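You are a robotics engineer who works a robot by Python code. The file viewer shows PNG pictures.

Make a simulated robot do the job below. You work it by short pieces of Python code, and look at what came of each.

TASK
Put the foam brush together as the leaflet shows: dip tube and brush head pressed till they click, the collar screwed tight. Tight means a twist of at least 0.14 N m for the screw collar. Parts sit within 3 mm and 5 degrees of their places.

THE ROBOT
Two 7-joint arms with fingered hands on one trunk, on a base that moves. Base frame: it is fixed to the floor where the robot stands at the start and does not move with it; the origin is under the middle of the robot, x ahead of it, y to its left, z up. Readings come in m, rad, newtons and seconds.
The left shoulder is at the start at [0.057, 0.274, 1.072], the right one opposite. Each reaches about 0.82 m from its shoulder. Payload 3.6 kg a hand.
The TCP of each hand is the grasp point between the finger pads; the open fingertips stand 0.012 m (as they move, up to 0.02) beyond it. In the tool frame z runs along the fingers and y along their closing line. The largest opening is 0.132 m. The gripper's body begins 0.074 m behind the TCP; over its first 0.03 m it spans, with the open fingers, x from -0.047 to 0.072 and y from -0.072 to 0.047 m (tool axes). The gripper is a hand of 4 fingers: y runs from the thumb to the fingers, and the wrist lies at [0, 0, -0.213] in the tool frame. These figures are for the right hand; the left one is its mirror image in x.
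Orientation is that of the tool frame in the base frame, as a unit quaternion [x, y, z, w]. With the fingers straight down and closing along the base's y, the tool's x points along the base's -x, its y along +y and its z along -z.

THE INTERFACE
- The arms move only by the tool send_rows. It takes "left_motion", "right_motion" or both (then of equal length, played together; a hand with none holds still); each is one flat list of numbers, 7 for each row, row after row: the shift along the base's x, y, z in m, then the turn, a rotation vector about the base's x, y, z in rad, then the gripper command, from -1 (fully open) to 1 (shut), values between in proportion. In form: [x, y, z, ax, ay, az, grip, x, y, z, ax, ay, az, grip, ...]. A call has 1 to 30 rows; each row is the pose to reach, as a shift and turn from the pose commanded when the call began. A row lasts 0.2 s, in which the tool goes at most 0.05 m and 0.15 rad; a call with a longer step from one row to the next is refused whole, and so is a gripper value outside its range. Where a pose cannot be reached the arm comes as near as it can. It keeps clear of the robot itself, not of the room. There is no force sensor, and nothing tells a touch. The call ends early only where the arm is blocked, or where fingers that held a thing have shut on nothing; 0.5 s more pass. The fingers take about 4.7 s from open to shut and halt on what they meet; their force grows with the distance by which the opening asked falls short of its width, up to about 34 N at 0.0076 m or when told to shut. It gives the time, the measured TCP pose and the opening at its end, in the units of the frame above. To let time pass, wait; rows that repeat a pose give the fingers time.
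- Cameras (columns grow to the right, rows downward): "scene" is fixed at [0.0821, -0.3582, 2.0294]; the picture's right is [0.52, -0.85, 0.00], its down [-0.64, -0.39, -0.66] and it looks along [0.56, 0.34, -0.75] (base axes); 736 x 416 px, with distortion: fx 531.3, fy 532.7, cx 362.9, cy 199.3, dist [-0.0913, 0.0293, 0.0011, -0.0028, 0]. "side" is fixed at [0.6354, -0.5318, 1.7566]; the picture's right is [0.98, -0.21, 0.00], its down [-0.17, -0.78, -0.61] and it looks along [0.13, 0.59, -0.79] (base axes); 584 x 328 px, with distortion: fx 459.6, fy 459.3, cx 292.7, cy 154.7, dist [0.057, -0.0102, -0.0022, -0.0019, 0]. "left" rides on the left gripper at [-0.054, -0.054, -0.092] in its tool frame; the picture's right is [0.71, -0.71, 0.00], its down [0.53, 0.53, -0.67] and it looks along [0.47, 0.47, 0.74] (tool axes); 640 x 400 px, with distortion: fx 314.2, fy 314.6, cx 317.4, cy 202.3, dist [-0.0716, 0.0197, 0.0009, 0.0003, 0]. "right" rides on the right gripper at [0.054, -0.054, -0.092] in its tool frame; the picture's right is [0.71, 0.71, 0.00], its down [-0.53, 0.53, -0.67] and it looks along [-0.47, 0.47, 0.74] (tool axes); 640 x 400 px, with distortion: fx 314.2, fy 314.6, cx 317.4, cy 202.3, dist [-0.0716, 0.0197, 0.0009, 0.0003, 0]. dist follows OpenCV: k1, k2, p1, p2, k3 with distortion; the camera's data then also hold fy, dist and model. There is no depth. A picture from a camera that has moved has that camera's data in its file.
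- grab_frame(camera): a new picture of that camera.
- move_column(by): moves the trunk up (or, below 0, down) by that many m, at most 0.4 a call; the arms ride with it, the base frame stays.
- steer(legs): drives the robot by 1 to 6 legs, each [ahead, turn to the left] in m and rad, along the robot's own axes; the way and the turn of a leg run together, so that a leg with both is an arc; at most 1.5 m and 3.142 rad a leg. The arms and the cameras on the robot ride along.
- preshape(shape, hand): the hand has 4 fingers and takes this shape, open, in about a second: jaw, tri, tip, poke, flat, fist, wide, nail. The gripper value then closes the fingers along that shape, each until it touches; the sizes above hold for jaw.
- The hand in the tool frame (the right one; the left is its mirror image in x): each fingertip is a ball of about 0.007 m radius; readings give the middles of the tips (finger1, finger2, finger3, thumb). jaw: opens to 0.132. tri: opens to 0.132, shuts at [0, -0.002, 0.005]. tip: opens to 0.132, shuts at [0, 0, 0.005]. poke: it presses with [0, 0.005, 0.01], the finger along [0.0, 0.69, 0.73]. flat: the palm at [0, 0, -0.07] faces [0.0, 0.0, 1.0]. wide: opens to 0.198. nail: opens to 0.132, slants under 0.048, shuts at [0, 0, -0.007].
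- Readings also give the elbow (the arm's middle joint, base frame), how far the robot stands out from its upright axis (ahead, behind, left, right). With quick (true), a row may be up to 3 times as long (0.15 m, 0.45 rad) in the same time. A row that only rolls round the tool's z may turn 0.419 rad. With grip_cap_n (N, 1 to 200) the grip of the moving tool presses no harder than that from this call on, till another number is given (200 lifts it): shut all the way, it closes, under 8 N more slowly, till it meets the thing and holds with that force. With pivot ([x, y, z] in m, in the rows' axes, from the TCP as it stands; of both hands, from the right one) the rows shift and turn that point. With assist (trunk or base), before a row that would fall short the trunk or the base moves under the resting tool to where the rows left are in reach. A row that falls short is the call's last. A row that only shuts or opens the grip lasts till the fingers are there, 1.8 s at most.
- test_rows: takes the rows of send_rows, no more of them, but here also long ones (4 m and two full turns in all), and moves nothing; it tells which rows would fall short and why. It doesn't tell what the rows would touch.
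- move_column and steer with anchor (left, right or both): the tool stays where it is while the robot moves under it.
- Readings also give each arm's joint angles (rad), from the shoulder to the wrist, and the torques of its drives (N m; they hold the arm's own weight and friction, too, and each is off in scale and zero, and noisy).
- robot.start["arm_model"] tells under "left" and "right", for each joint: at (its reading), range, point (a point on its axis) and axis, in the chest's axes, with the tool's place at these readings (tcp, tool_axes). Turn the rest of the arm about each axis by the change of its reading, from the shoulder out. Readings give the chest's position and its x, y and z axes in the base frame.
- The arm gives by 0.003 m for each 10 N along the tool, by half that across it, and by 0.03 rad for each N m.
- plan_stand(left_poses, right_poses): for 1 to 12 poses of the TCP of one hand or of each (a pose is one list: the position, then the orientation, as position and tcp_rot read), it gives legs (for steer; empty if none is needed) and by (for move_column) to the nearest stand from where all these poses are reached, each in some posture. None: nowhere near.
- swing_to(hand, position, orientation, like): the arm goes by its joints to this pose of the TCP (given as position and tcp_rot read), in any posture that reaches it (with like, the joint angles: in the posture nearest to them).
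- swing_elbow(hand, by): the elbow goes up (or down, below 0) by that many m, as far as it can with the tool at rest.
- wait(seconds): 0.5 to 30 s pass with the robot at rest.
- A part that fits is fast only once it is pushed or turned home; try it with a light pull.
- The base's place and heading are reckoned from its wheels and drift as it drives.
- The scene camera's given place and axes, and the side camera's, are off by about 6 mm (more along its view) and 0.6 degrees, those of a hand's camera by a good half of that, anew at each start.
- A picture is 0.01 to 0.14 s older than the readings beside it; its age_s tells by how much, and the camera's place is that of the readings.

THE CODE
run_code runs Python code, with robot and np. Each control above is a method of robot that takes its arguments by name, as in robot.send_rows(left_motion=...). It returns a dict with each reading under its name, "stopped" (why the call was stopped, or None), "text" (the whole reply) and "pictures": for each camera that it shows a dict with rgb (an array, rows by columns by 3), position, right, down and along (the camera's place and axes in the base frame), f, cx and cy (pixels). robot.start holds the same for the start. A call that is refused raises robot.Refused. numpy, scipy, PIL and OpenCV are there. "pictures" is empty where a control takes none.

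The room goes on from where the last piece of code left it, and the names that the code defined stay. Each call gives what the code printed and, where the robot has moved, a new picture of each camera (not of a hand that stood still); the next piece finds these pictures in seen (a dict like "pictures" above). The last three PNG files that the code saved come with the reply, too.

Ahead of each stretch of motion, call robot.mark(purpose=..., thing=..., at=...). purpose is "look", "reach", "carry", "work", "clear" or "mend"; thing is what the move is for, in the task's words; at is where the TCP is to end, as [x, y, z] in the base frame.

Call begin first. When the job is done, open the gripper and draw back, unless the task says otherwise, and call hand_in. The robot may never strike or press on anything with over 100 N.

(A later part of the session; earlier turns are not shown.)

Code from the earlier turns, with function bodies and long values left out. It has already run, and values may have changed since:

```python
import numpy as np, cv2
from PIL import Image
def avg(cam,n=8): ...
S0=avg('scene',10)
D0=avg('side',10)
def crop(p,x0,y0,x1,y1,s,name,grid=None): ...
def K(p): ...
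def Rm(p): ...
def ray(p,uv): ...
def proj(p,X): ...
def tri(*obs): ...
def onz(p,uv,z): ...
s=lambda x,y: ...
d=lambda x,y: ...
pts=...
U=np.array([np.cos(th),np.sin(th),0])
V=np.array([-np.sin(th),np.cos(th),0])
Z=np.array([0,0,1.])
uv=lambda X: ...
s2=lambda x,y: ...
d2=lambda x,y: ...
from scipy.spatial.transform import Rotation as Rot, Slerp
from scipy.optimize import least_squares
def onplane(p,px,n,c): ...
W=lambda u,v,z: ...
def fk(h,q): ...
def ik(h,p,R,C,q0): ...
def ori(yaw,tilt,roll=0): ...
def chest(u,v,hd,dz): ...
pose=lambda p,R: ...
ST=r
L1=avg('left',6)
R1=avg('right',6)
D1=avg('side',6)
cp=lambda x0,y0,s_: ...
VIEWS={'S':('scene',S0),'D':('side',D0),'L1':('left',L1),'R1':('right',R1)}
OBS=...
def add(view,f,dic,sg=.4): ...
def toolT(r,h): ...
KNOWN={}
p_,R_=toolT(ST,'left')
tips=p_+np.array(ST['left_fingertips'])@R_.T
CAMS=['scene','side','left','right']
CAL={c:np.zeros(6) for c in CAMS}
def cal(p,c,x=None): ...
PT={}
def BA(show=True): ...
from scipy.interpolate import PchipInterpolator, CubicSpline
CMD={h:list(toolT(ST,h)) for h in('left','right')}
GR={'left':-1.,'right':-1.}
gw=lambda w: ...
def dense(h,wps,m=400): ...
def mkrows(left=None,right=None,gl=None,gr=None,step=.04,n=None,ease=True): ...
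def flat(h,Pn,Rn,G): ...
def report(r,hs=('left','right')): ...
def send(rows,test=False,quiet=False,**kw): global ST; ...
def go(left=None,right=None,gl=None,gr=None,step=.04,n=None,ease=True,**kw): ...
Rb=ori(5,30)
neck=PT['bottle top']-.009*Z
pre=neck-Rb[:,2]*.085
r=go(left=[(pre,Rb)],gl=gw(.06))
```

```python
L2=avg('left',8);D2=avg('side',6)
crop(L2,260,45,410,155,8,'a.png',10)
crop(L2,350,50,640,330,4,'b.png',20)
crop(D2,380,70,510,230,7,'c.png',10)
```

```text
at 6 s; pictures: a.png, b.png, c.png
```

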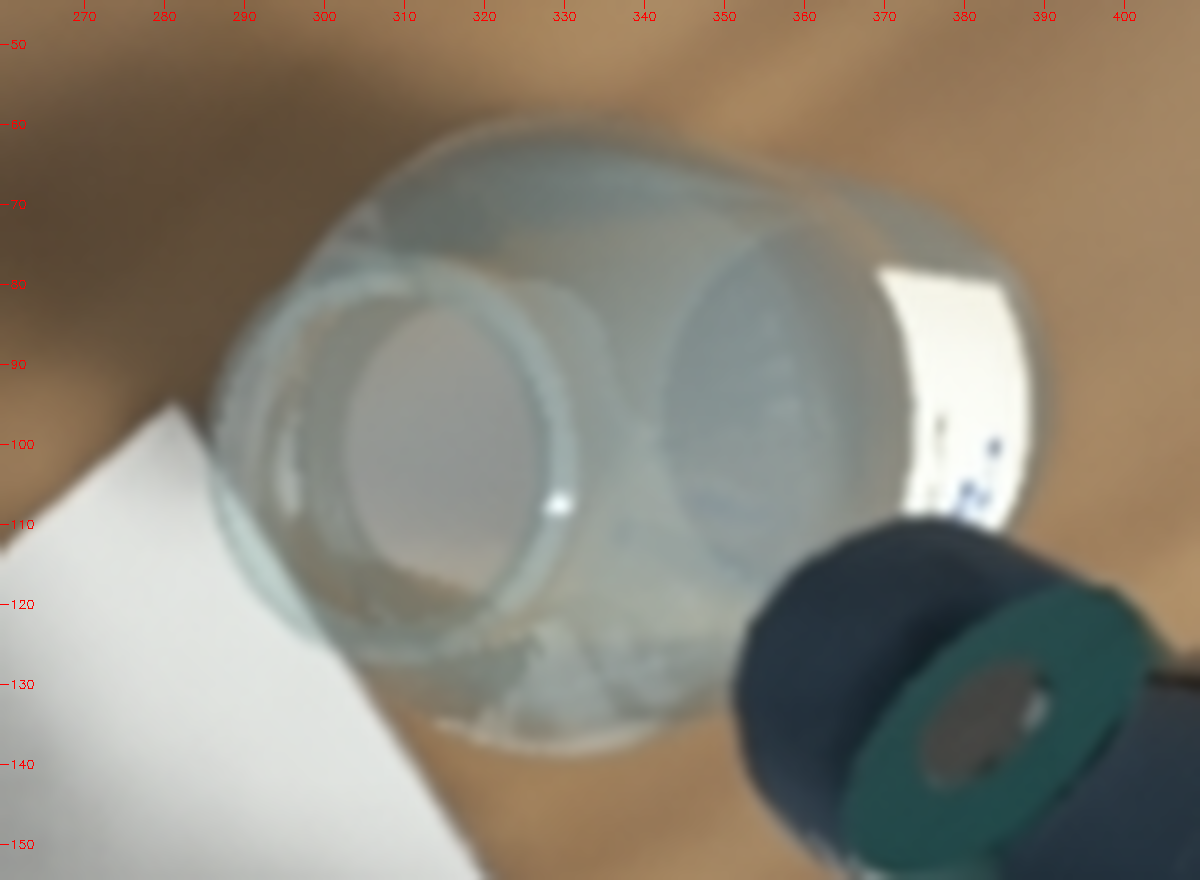

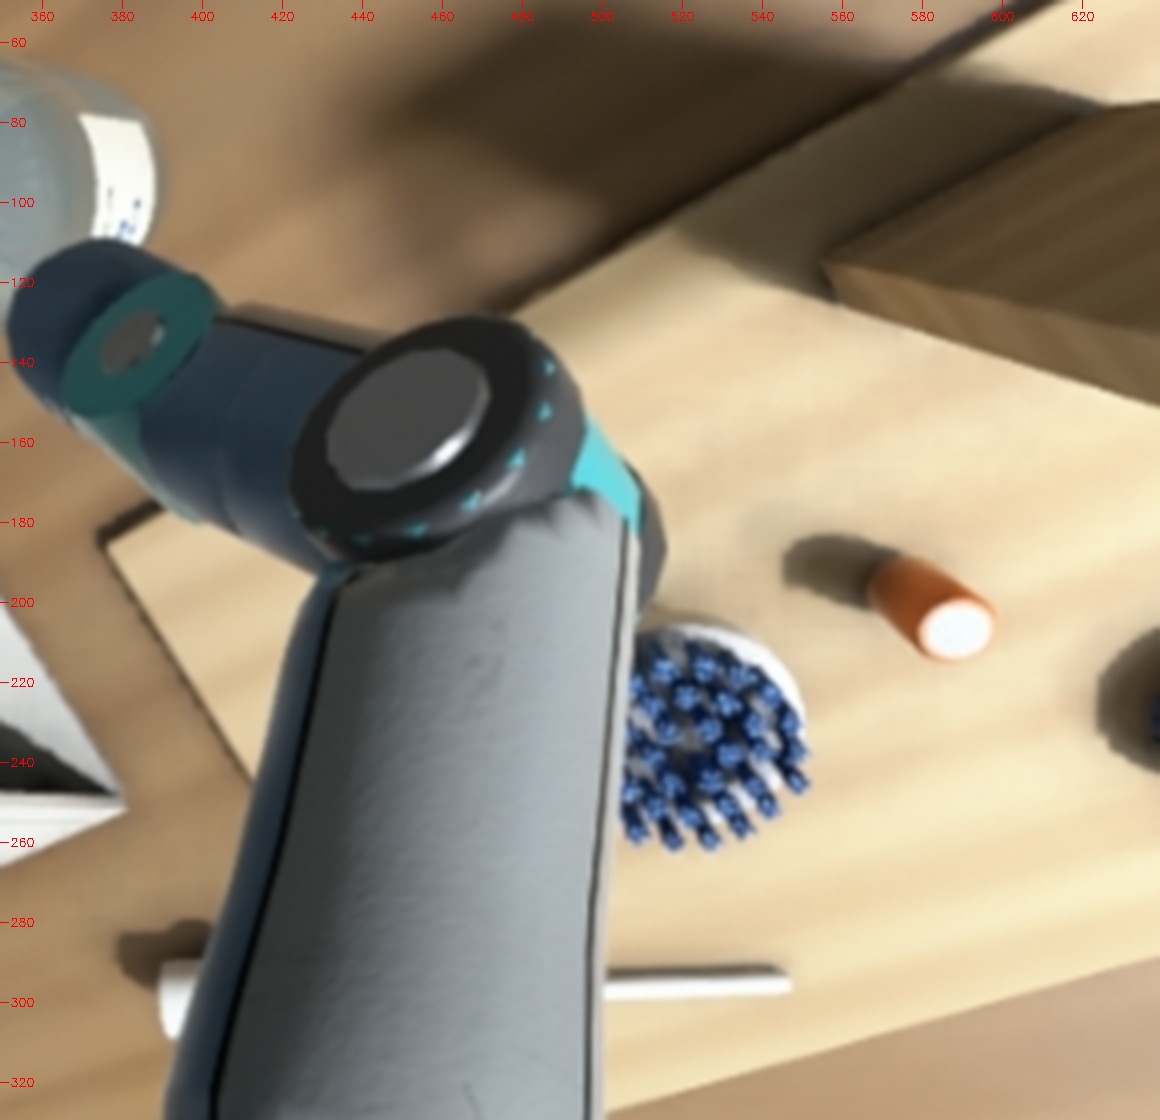

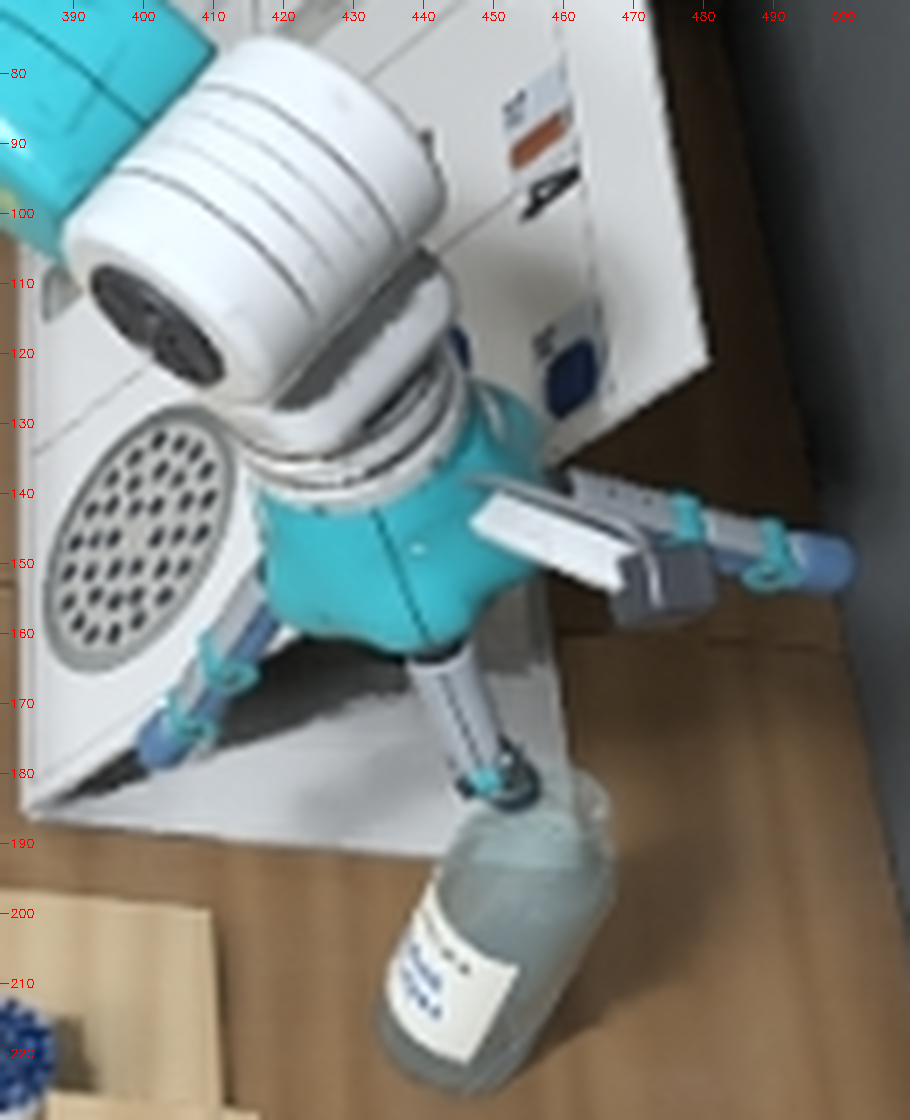

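```python
VIEWS['L2']=('left',L2)
fa=cp(260,45,8);fb=cp(350,50,4)
add('L2',fa,{'bottle top':(392,458)},.6)
add('L2',fb,{'matFL':(106,547),'leaf corner':(128,803),'orange top':(956,629),'tubetip':(790,985),'brush top':(692,752)},.6)
BA()
c=cal(L2,'left');zt=PT['bottle top'][2]
dist=lambda c,f,a,b,z:np.linalg.norm(onz(c,f(*a),z)-onz(c,f(*b),z))
print('neck OD',dist(c,fa,(400,253),(385,663),zt),dist(c,fa,(208,450),(577,465),zt),'ID',dist(c,fa,(400,295),(385,630),zt))
print('bottom centre',uv(onz(c,fa(858,405),.796)),dist(c,fa,(665,410),(1052,400),.796),'shoulder',dist(c,fa,(555,115),(555,757),.9))
print('orange d',dist(c,fb,(958,598),(952,660),.827))
# joints of the thumb in the tool frame
def totool(c,r,h,px,n,k):
    p,R=toolT(r,h);o,dd=ray(c,px);o=R.T@(o-p);dd=R.T@dd;return o+dd*(k-o[n])/dd[n]
print('knuckle',totool(c,ST,'left',fb(408,420),0,-.009),'distal',totool(c,ST,'left',fb(132,343),0,-.008))
print('open knuckle',totool(c,ST,'left',(472,149),0,-.009))
```

```text
S rms 0.3 []
D rms 0.24 []
L1 rms 0.18 []
R1 rms 0.16 []
L2 rms 0.07 []
scene [ 0.0007  0.001  -0.0082 -0.0085 -0.006   0.0102]
side [-0.0027  0.0015  0.0005 -0.0029 -0.0017  0.0007]
left [ 0.0025 -0.0009  0.0008 -0.0004  0.0025 -0.0014]
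right [ 0.0007  0.0009  0.0047 -0.002   0.0016  0.0004]
bottle top   [1.0594 0.2847 0.9376]
brush top    [0.9005 0.2297 0.8514]
collar top   [0.8403 0.1362 0.8199]
hole         [0.9245 0.1393 0.9417]
leaf BL      [0.9163 0.7811 0.7965]
leaf TR      [1.0708 0.3546 1.0606]
leaf corner  [0.9186 0.3548 0.7974]
matFL        [0.9821 0.3211 0.8013]
matFR        [0.9848 0.0811 0.8013]
matNL        [0.7922 0.3201 0.8013]
matNR        [0.7935 0.0801 0.8013]
orange top   [0.8934 0.1798 0.8308]
st1          [0.9028 0.1645 0.9419]
st2          [0.9621 0.1644 0.9418]
st3          [0.9626 0.1148 0.9418]
st4          [0.9028 0.1139 0.9418]
tubetip      [0.8157 0.2359 0.8068]
neck OD 0.026593939183939437 0.026709854162113196 ID 0.021756795160308276
bottom centre [1.0598 0.2832 0.796 ] 0.04590442297249963 shoulder 0.049834747660141177
orange d 0.012494951478205424
knuckle [-0.009  -0.0501 -0.0395] distal [-0.008  -0.0375 -0.0158]
open knuckle [-0.009  -0.0537 -0.0414]
at 6 s; pictures: none, as the robot has not moved
```

```python
neck=W(1.0595,.2843,.9376-.009)
g=neck-Rb[:,2]*.005+.001*V
r=go(left=[(g,Rb)],gl=gw(.046),step=.025)
r=go(left=[(g,Rb)],gl=1.,n=1,grip_cap_n=12)
```

```text
t 7.6 stopped None chest [0.3652, -0.056, 1.0466]
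left uvz [1.0547 0.2846 0.9326] err mm [-2.3 -0.5 -0.3] rot err [ 0.002  0.002 -0.002] w 0.0466 
  q [1.723, 0.698, -1.457, 0.998, -1.714, 1.168, -0.775] tau [17.38, 4.21, 3.55, -1.06, -0.52, -0.24, 0.12] elbow [0.7  0.42 1.12] 
  tips [[-0.092, -0.0008, -0.0044], [-0.0002, 0.0292, 0.0045], [0.0963, 0.0006, -0.0082], [-0.0001, -0.0294, 0.0049]]
t 10.1 stopped None chest [0.3652, -0.056, 1.0466]
left uvz [1.0562 0.283  0.9351] err mm [-0.8 -2.   2.2] rot err [ 0.002  0.002 -0.002] w 0.0248 
  q [1.726, 0.698, -1.456, 0.995, -1.712, 1.171, -0.777] tau [17.82, 4.29, 3.75, -1.55, -0.47, -0.22, 0.02] elbow [0.7  0.42 1.12] 
  tips [[-0.081, 0.0001, 0.0011], [0.0002, 0.0166, 0.0051], [0.0787, -0.0007, 0.0018], [0.0, -0.0181, 0.0056]]
at 10 s; pictures: scene, left, side
```

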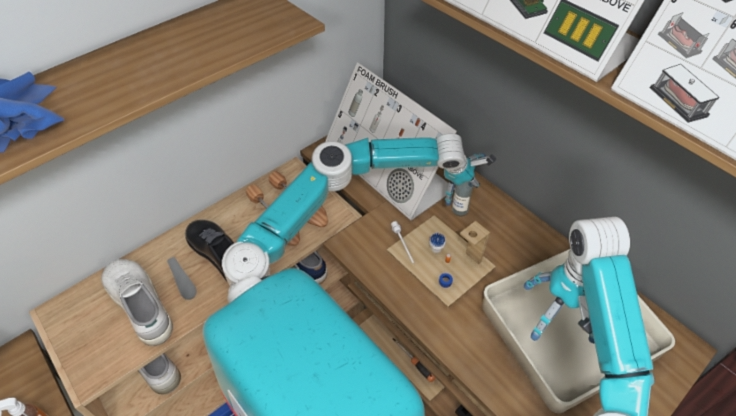

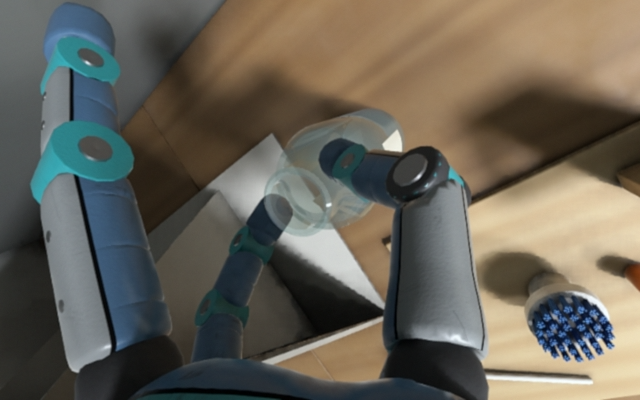

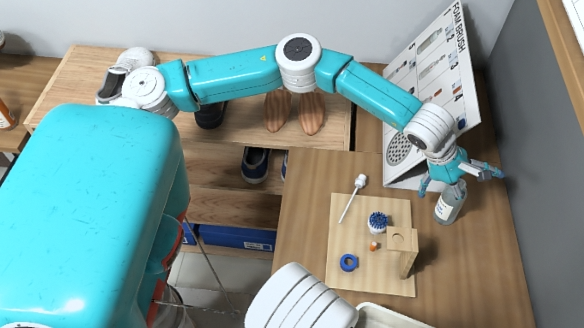

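```python
L3=avg('left',6);ST3=ST
c=cal(S0,'scene')
for px in[(972,575),(1125,818),(1345,685),(1175,490)]:print('tray',uv(onz(c,s2(*px),.878)))
c=cal(D0,'side')
for px in[(724,367),(660,815)]:print('edge',uv(onz(c,d2(*px),.798)))
ZT=.7976
B=W(.752,.282,0)
Rs_=ori(-85,30)
off=lambda R:-R[:,2]*.005
zN=neck[2]
lw=[(W(1.05,.283,zN+.035)+off(Rb),Rb),(W(.94,.283,zN+.07)+off(Rb),ori(0,30)),(W(.77,.282,zN+.05)+off(Rs_),ori(-78,30)),(B+(zN+.010)*Z+off(Rs_),Rs_)]
Rh=ori(60,82,135)
hold=B+(ZT+.06)*Z-Rh[:,2]*.005
rw=[(W(.72,.08,1.0),ori(60,55,112)),(hold-Rh[:,2]*.085,Rh)]
rows=mkrows(lw,rw,gl=gw(.019),gr=gw(.112));send(rows,test=True)
Cn=(np.array(ST['chest position']),np.array(ST['chest axes']).T)
for h in rows:
    q=np.array(ST[h+'_joint angles'])
    for i in list(range(0,len(rows[h][0]),3))+[-1]:
        q,e1,e2,el=ik(h,rows[h][0][i],rows[h][1][i].as_matrix(),Cn,q);print(h,i,uv(rows[h][0][i]).round(3),'wrist',uv(rows[h][0][i]-.213*rows[h][1][i].as_matrix()[:,2]).round(2),q.round(2),round(e1,3),uv(el).round(2))
crop(L3,230,90,420,260,6,'a.png',10)
crop(L3,470,230,640,400,6,'b.png',10)
```

```text
tray [0.8681 0.0299 0.878 ]
tray [ 0.7657 -0.2882  0.878 ]
tray [ 1.0954 -0.3696  0.878 ]
tray [ 1.1784 -0.0629  0.878 ]
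edge [0.6717 0.4531 0.798 ]
edge [ 0.6772 -0.0135  0.798 ]
19 rows: every row is in reach
left fingertips at the last pose, as now bent (base frame): [[0.784, -0.047, 0.985], [0.818, 0.016, 0.94], [0.818, 0.088, 0.903], [0.784, 0.024, 0.94]]
right fingertips at the last pose, as now bent (base frame): [[0.71, 0.008, 0.921], [0.777, -0.068, 0.921], [0.766, -0.078, 0.82], [0.699, -0.001, 0.82]]
left 0 [1.055 0.284 0.948] wrist [0.95 0.27 1.13] [ 1.77  0.7  -1.52  0.99 -1.65  1.16 -0.78] 0.0 [0.7  0.42 1.13]
left 3 [0.969 0.283 0.999] wrist [0.86 0.28 1.18] [ 1.88  0.97 -1.52  1.49 -1.63  1.24 -0.59] 0.0 [0.66 0.48 1.18]
left 6 [0.896 0.283 1.003] wrist [0.79 0.31 1.19] [ 1.84  1.19 -1.42  1.84 -1.59  1.2  -0.73] 0.0 [0.62 0.54 1.18]
left 9 [0.852 0.283 1.   ] wrist [0.76 0.34 1.18] [ 1.74  1.32 -1.31  1.97 -1.46  1.14 -1.09] 0.0 [0.59 0.57 1.16]
left 12 [0.818 0.284 0.995] wrist [0.75 0.37 1.18] [ 1.63  1.4  -1.21  2.01 -1.28  1.12 -1.52] 0.0 [0.57 0.59 1.15]
left 15 [0.781 0.284 0.986] wrist [0.75 0.39 1.17] [ 1.51  1.43 -1.09  2.03 -1.11  1.17 -1.92] 0.0 [0.56 0.6  1.13]
left 18 [0.752 0.284 0.943] wrist [0.74 0.39 1.13] [ 1.3   1.41 -0.97  2.09 -1.13  1.19 -2.12] 0.0 [0.56 0.61 1.1 ]
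left -1 [0.752 0.284 0.943] wrist [0.74 0.39 1.13] [ 1.28  1.41 -0.95  2.09 -1.13  1.2  -2.11] 0.0 [0.56 0.61 1.1 ]
right 0 [ 0.759 -0.171  1.168] wrist [ 0.76 -0.18  1.38] [ 2.33  1.2  -1.56  1.56  2.27 -1.85 -0.64] 0.0 [ 0.58 -0.38  1.27]
right 3 [ 0.748 -0.109  1.137] wrist [ 0.74 -0.17  1.34] [ 2.11  1.23 -1.28  1.75  2.26 -1.62 -0.23] 0.0 [ 0.59 -0.39  1.24]
right 6 [ 0.737 -0.042  1.094] wrist [ 0.71 -0.14  1.28] [ 1.82  1.2  -1.    2.01  2.08 -1.33  0.22] 0.0 [ 0.62 -0.4   1.19]
right 9 [0.727 0.025 1.045] wrist [ 0.67 -0.11  1.2 ] [ 1.62  1.08 -0.93  2.26  1.63 -1.07  0.79] 0.0 [ 0.65 -0.39  1.13]
right 12 [0.719 0.092 0.99 ] wrist [ 0.63 -0.06  1.1 ] [ 1.36  0.78 -0.93  2.41  0.91 -1.13  1.35] 0.0 [ 0.69 -0.34  1.03]
right 15 [0.711 0.16  0.922] wrist [ 0.61 -0.02  0.99] [ 0.87  0.4  -0.96  2.31  0.31 -1.06  1.32] 0.0 [ 0.64 -0.27  0.85]
right 18 [0.707 0.205 0.87 ] wrist [0.6  0.02 0.9 ] [ 0.62  0.24 -1.06  2.11 -0.05 -0.76  1.42] 0.0 [ 0.57 -0.24  0.79]
right -1 [0.707 0.205 0.87 ] wrist [0.6  0.02 0.9 ] [ 0.63  0.25 -1.06  2.11 -0.05 -0.76  1.42] 0.0 [ 0.57 -0.24  0.79]
at 10 s; pictures: scene, side, a.png, b.png
```

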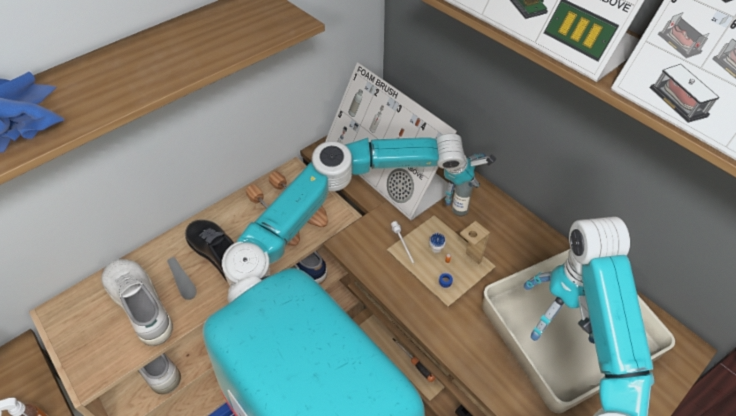

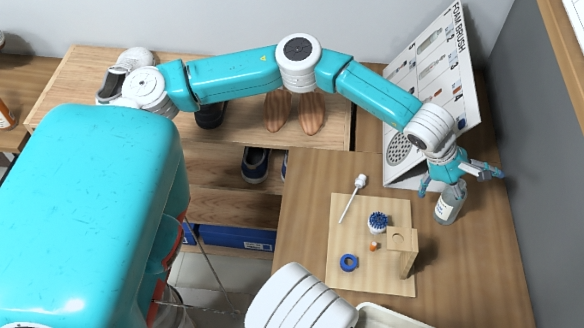

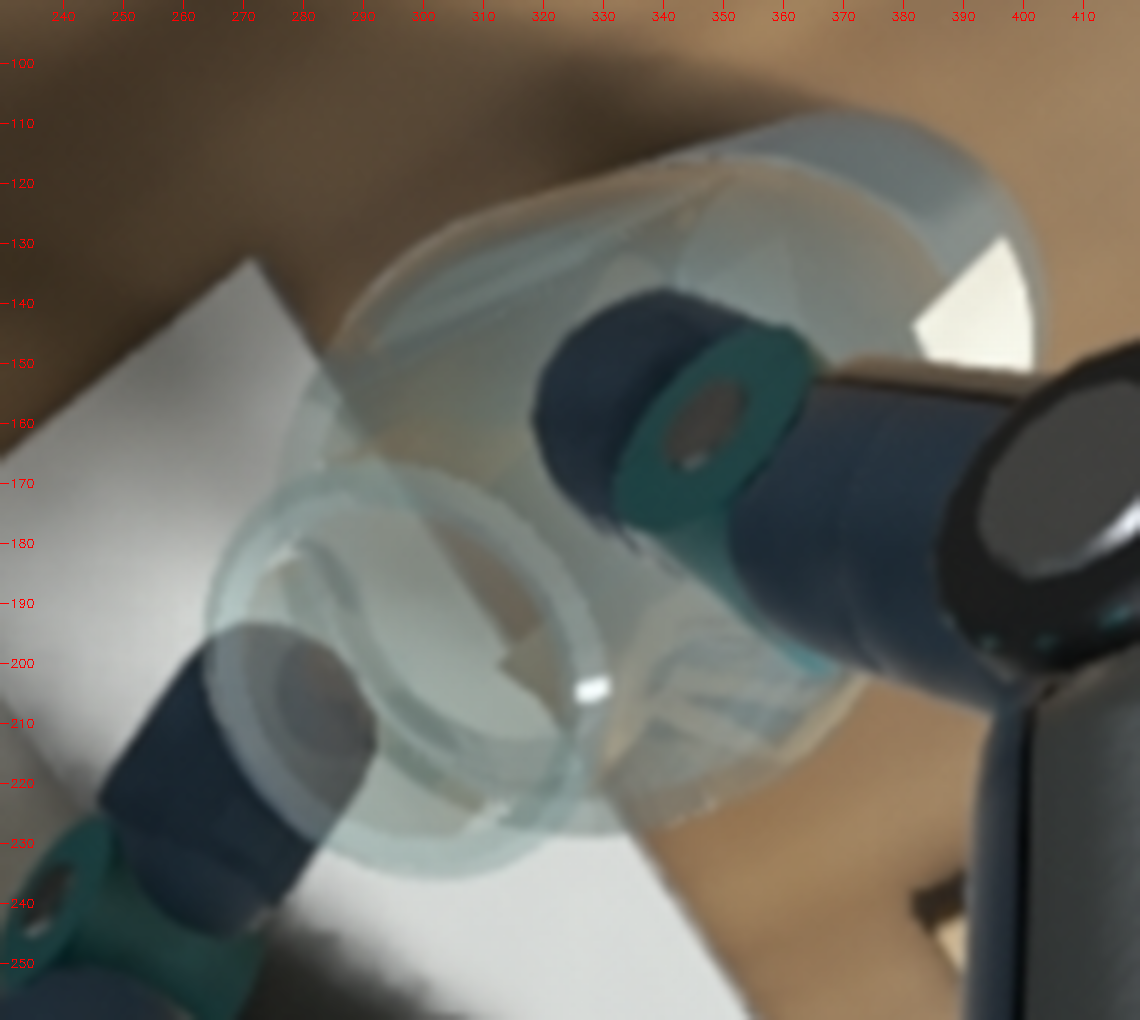

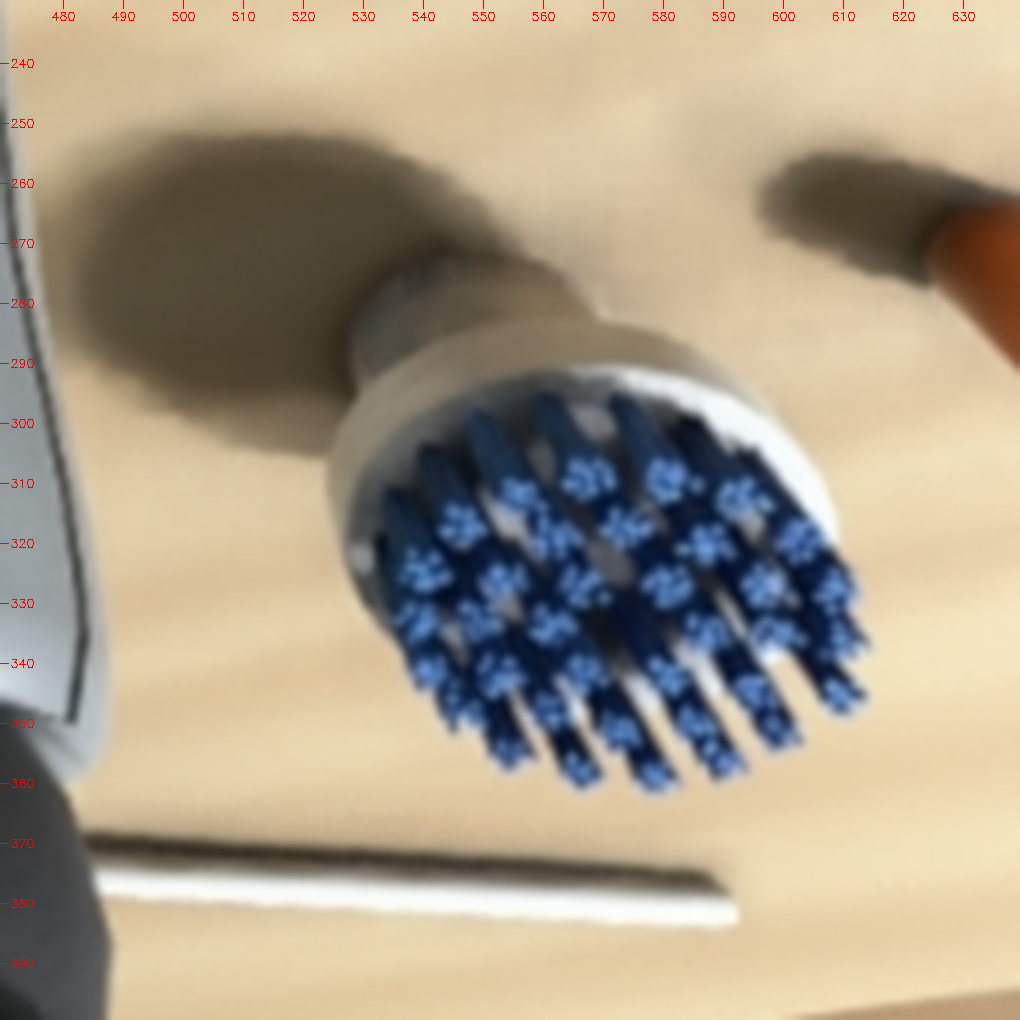

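```python
VIEWS['L3']=('left',L3)
add('L3',cp(470,230,6),{'tubetip':(735,913),'brush top':(627,629)},.6)
add('L3',cp(230,90,6),{'matFL':(933,932),'flap':(252,254)},.6)
add('L2',fa,{'flap':(175,400)},.6);add('S',s,{'flap':(604,188)},.6);add('R1',cp(310,130,6),{'flap':(380,880)},50)
OBS.pop()
robot.mark(purpose="carry",thing="bottle",at=list(map(float,B+zN*Z)))
rw=[(W(.73,.06,1.02),ori(60,55,112)),(hold-Rh[:,2]*.085+.03*Z,ori(60,78,135))]
r=go(lw,rw,gl=gw(.019),gr=gw(.112))
```

```text
t 14.9 stopped None chest [0.3652, -0.0559, 1.0459]
left uvz [0.75   0.2849 0.9446] err mm [-1.8  0.4  1.7] rot err [0.006 0.002 0.001] w 0.0242 
  q [1.452, 1.457, -1.154, 2.1, -1.07, 1.124, -2.15] tau [10.34, 2.82, 4.02, -1.42, 0.07, -0.33, 0.09] elbow [0.55 0.61 1.13] 
  tips [[-0.0772, 0.0002, 0.0026], [0.0002, 0.0166, 0.0051], [0.0758, -0.0005, 0.0028], [0.0, -0.0181, 0.0056]]
right uvz [0.7076 0.2045 0.9008] err mm [ 0.2 -0.3  0.7] rot err [-0.004  0.004  0.006] w 0.1121 
  q [1.197, 0.429, -1.363, 2.192, -0.091, -0.96, 2.089] tau [11.75, 1.99, 5.36, 2.58, -0.26, 0.02, -0.07] elbow [ 0.69 -0.25  0.94] 
  tips [[0.0621, -0.0001, 0.0062], [0.0006, 0.0631, 0.0068], [-0.0622, 0.0002, 0.0059], [-0.0002, -0.0619, 0.005]]
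at 15 s; pictures: scene, right, left, side
```

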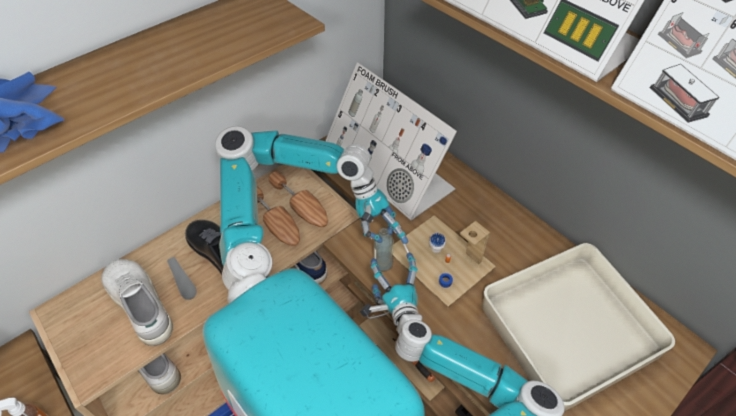

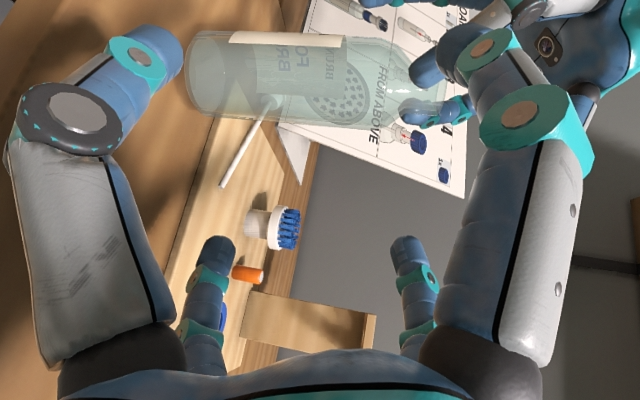

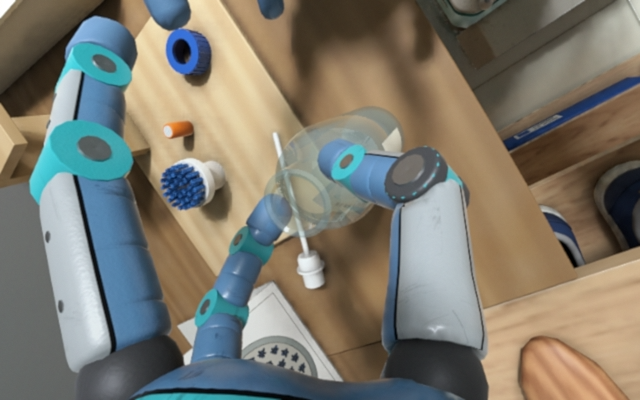

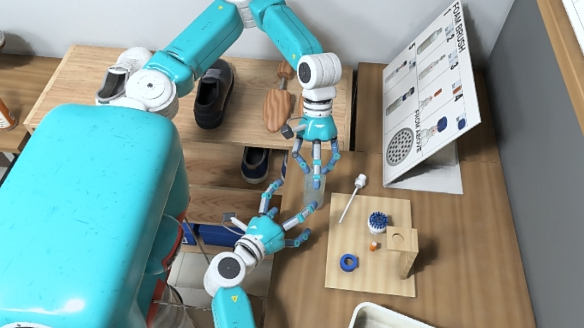

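```python
L4=avg('left',8);R4=avg('right',8);ST4=ST
crop(R4,195,90,395,370,4.5,'a.png',10)
crop(L4,140,10,350,300,4.5,'b.png',10)
crop(R4,170,0,480,210,4,'c.png',10)
```

```text
at 15 s; pictures: a.png, b.png, c.png
```

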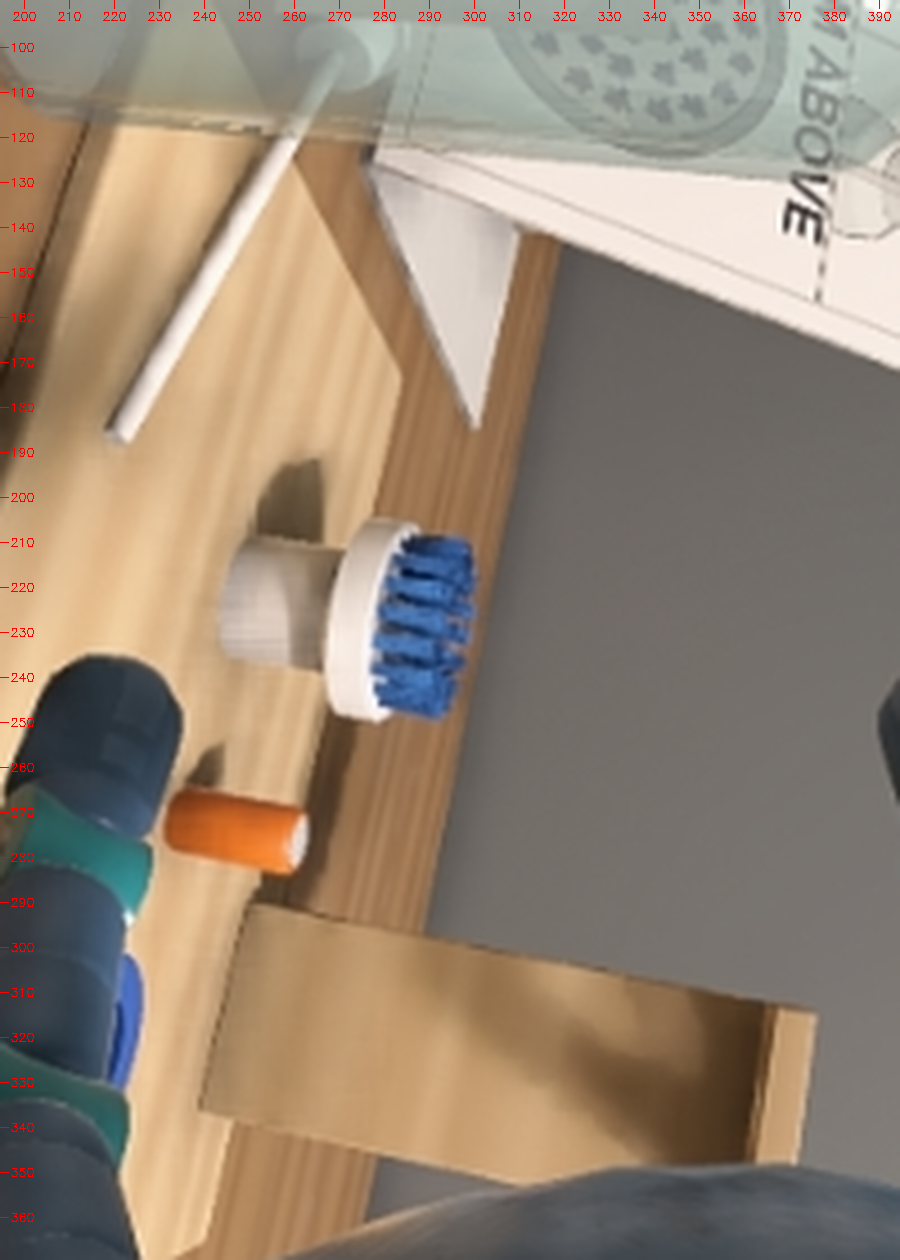

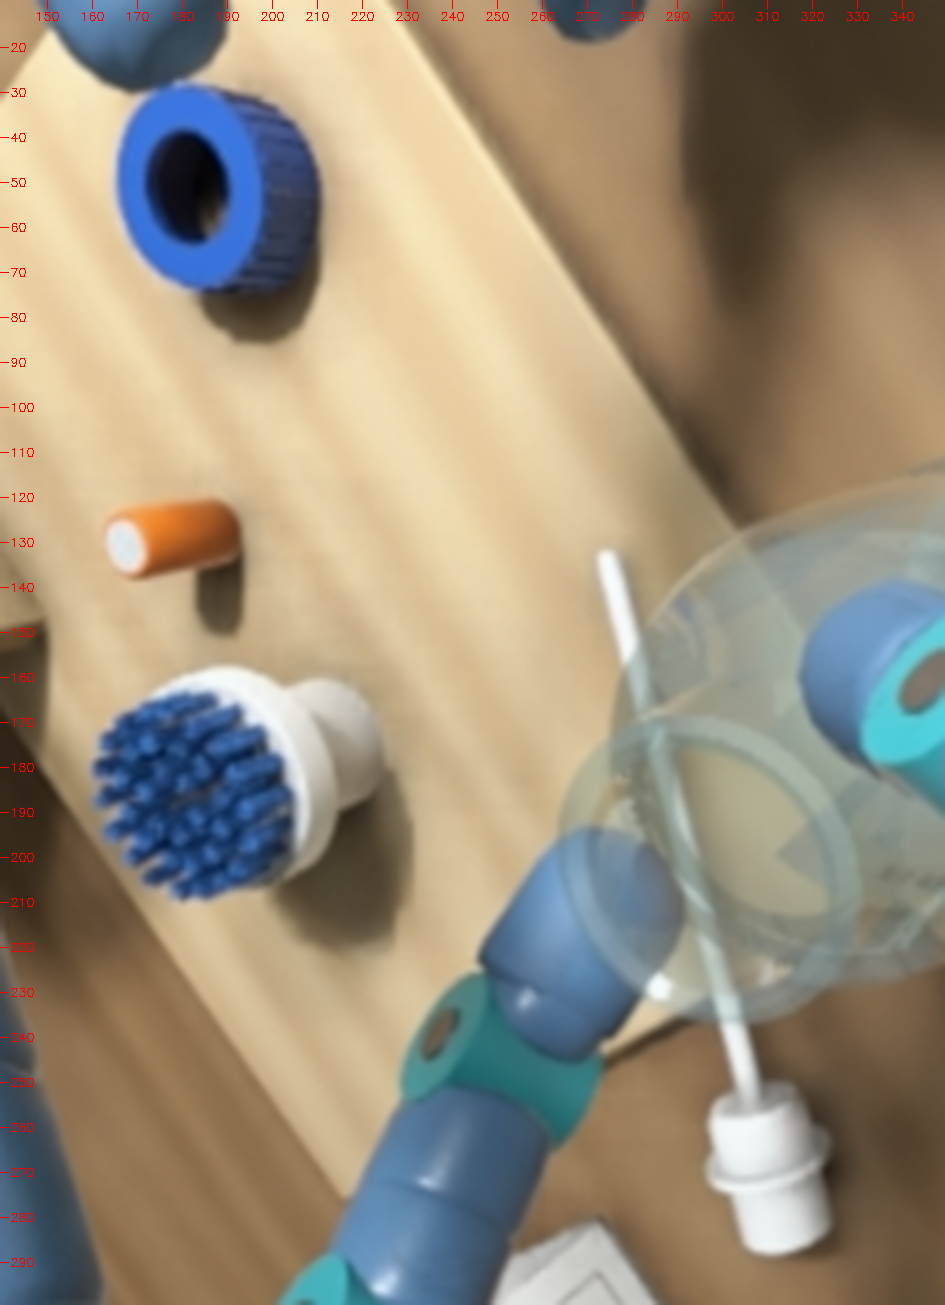

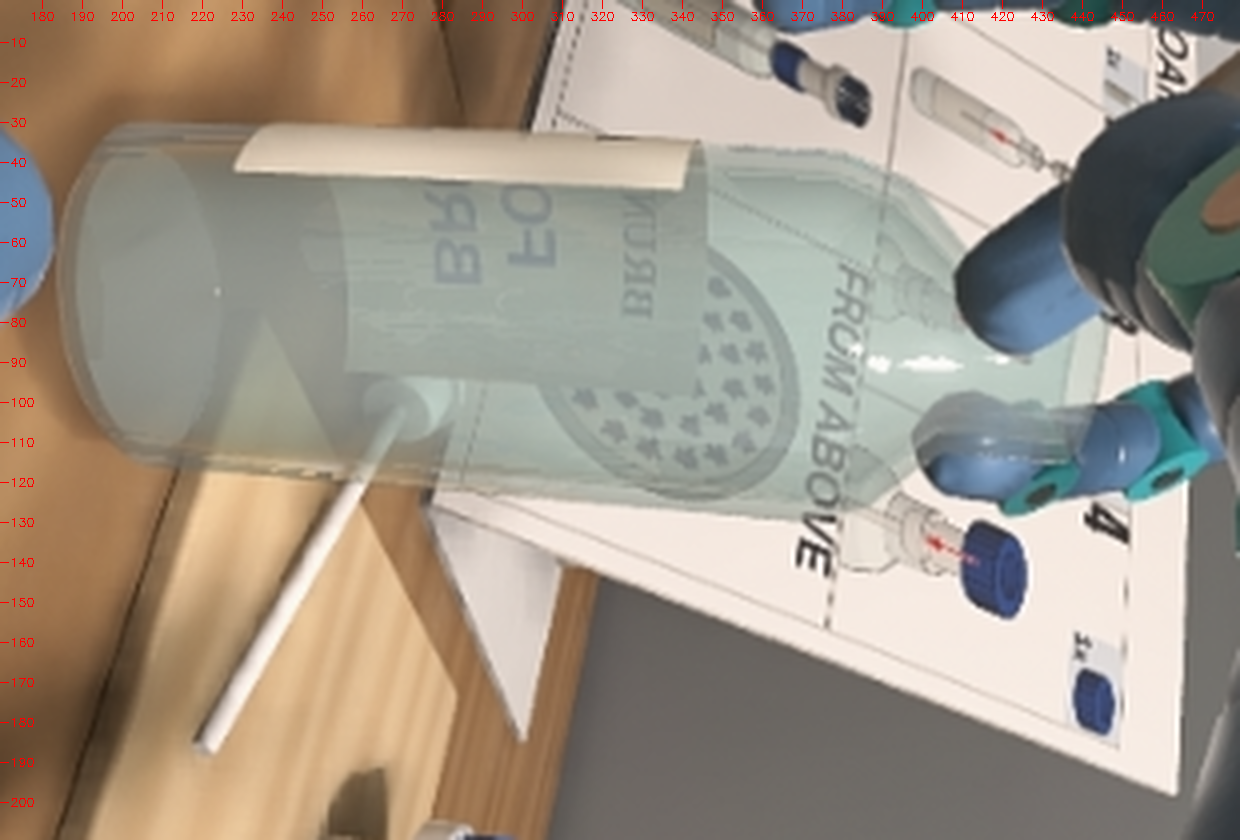

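```python
VIEWS['L4']=('left',L4);VIEWS['R4']=('right',R4)
fr=cp(195,90,4.5);fl=cp(140,10,4.5);fc=cp(170,0,4)
add('R4',fr,{'tubetip':(118,436),'matFL':(403,375),'flap':(477,432),'orange top':(298,842),'st1':(818,1015),'brush top':(458,629)},.5)
add('R4',fc,{'leaf TR':(1178,797),'matNL':(262,318)},.6)
add('L4',fl,{'collar top':(189,186),'orange top':(125,546),'tubetip':(607,553),'leaf corner':(597,1218),'brush top':(168,801)},.5)
BA()
def circ(c0,ax,r,n=60):
    ax=ax/np.linalg.norm(ax);a=np.cross(ax,[.3,.9,.1]);a/=np.linalg.norm(a);b=np.cross(ax,a);t=np.linspace(0,2*np.pi,n)
    return c0+r*(np.outer(np.cos(t),a)+np.outer(np.sin(t),b))
def over(p,cam,box,s_,curves,name=None,rot=0):
    x0,y0,x1,y1=box;c=cal(p,cam)
    im=cv2.resize(p['rgb'][y0:y1,x0:x1],None,fx=s_,fy=s_,interpolation=cv2.INTER_LANCZOS4).copy()
    for cv_ in curves:
        q=(proj(c,cv_)-[x0,y0]+.5)*s_-.5
        for a in q: cv2.circle(im,(int(round(a[0])),int(round(a[1]))),1,(255,0,0),-1)
    im=np.rot90(im,rot)
    if name:Image.fromarray(im).save(name)
    return im
def body(o,ax,prof): return [circ(o+ax*h,ax,r) for h,r in prof]
ZM=PT['matNL'][2]
onm=lambda k:np.r_[PT[k][:2],ZM]
cl=cal(L4,'left');c1=cal(L1,'left');cr=cal(R4,'right');f1=cp(130,0,6)
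flg,e=tri((cl,fl(768,1155)),(c1,f1(418,368)),(cr,fc(403,407)));print('flange',uv(flg),e)
tax=flg-PT['tubetip'];TL=np.linalg.norm(tax);tax/=TL;print(TL,uv(tax))
tubeP=[(-TL,.003),(-.014,.003),(-.014,.0105),(0,.013),(.019,.009)]
brushP=[(0,.013),(.028,.013),(.028,.02),(.038,.02),(.05,.017)]
colP=[(0,.0185),(.019,.0185),(.019,.0105)];orP=[(0,.0065),(.03,.0065)]
botP=[(0,.023),(.003,.025),(.107,.025),(.124,.0133),(.14,.0133)]
p3,R3=toolT(ST3,'left');p4,R4_=toolT(ST4,'left')
bt=p4+R4_@R3.T@(PT['bottle top']-p3);print('bottle top now',uv(bt))
cv=body(flg,tax,tubeP)+body(onm('brush top'),Z,brushP)+body(onm('collar top'),Z,colP)+body(onm('orange top'),Z,orP)+body(bt-.14*Z,Z,botP)
over(R4,'right',(195,90,395,300),6,cv,'a.png');over(L4,'left',(140,10,350,300),4.5,cv,'b.png');over(R4,'right',(170,0,480,210),4,cv,'c.png');
```

```text
S rms 0.33 [('brush top', [0.4, -1.0]), ('bottle top', [0.3, 1.0])]
D rms 0.26 []
L1 rms 0.34 []
R1 rms 0.18 []
L2 rms 0.29 []
L3 rms 0.2 []
L4 rms 0.2 []
R4 rms 0.35 []
scene [-0.0032  0.0015 -0.0022 -0.0082 -0.0014  0.0102]
side [-0.0034  0.0007  0.0018 -0.0045 -0.0009  0.    ]
left [ 0.0054 -0.0005 -0.0012  0.0012  0.0011 -0.0039]
right [ 0.001   0.0006  0.0049 -0.0039  0.0006 -0.0001]
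bottle top   [1.0571 0.2811 0.9415]
brush top    [0.8998 0.2271 0.856 ]
collar top   [0.84   0.1337 0.8243]
flap         [1.1097 0.3502 0.8024]
hole         [0.924  0.1377 0.9441]
leaf BL      [0.9151 0.7706 0.8038]
leaf TR      [1.0681 0.35   1.065 ]
leaf corner  [0.9181 0.3506 0.8026]
matFL        [0.981  0.3173 0.8067]
matFR        [0.9833 0.0786 0.8068]
matNL        [0.7928 0.3155 0.8068]
matNR        [0.7935 0.0774 0.8067]
orange top   [0.8929 0.1771 0.8344]
st1          [0.9024 0.1626 0.9441]
st2          [0.9615 0.1626 0.9441]
st3          [0.9619 0.1133 0.9442]
st4          [0.9024 0.1124 0.9441]
tubetip      [0.8158 0.2332 0.8103]
flange [0.8629 0.3504 0.8106] [0.0018, 0.0024, 0.004]
0.12630391647467115 [0.3727 0.9279 0.0026]
bottle top now [0.7481 0.284  0.951 ]
at 15 s; pictures: a.png, b.png, c.png
```

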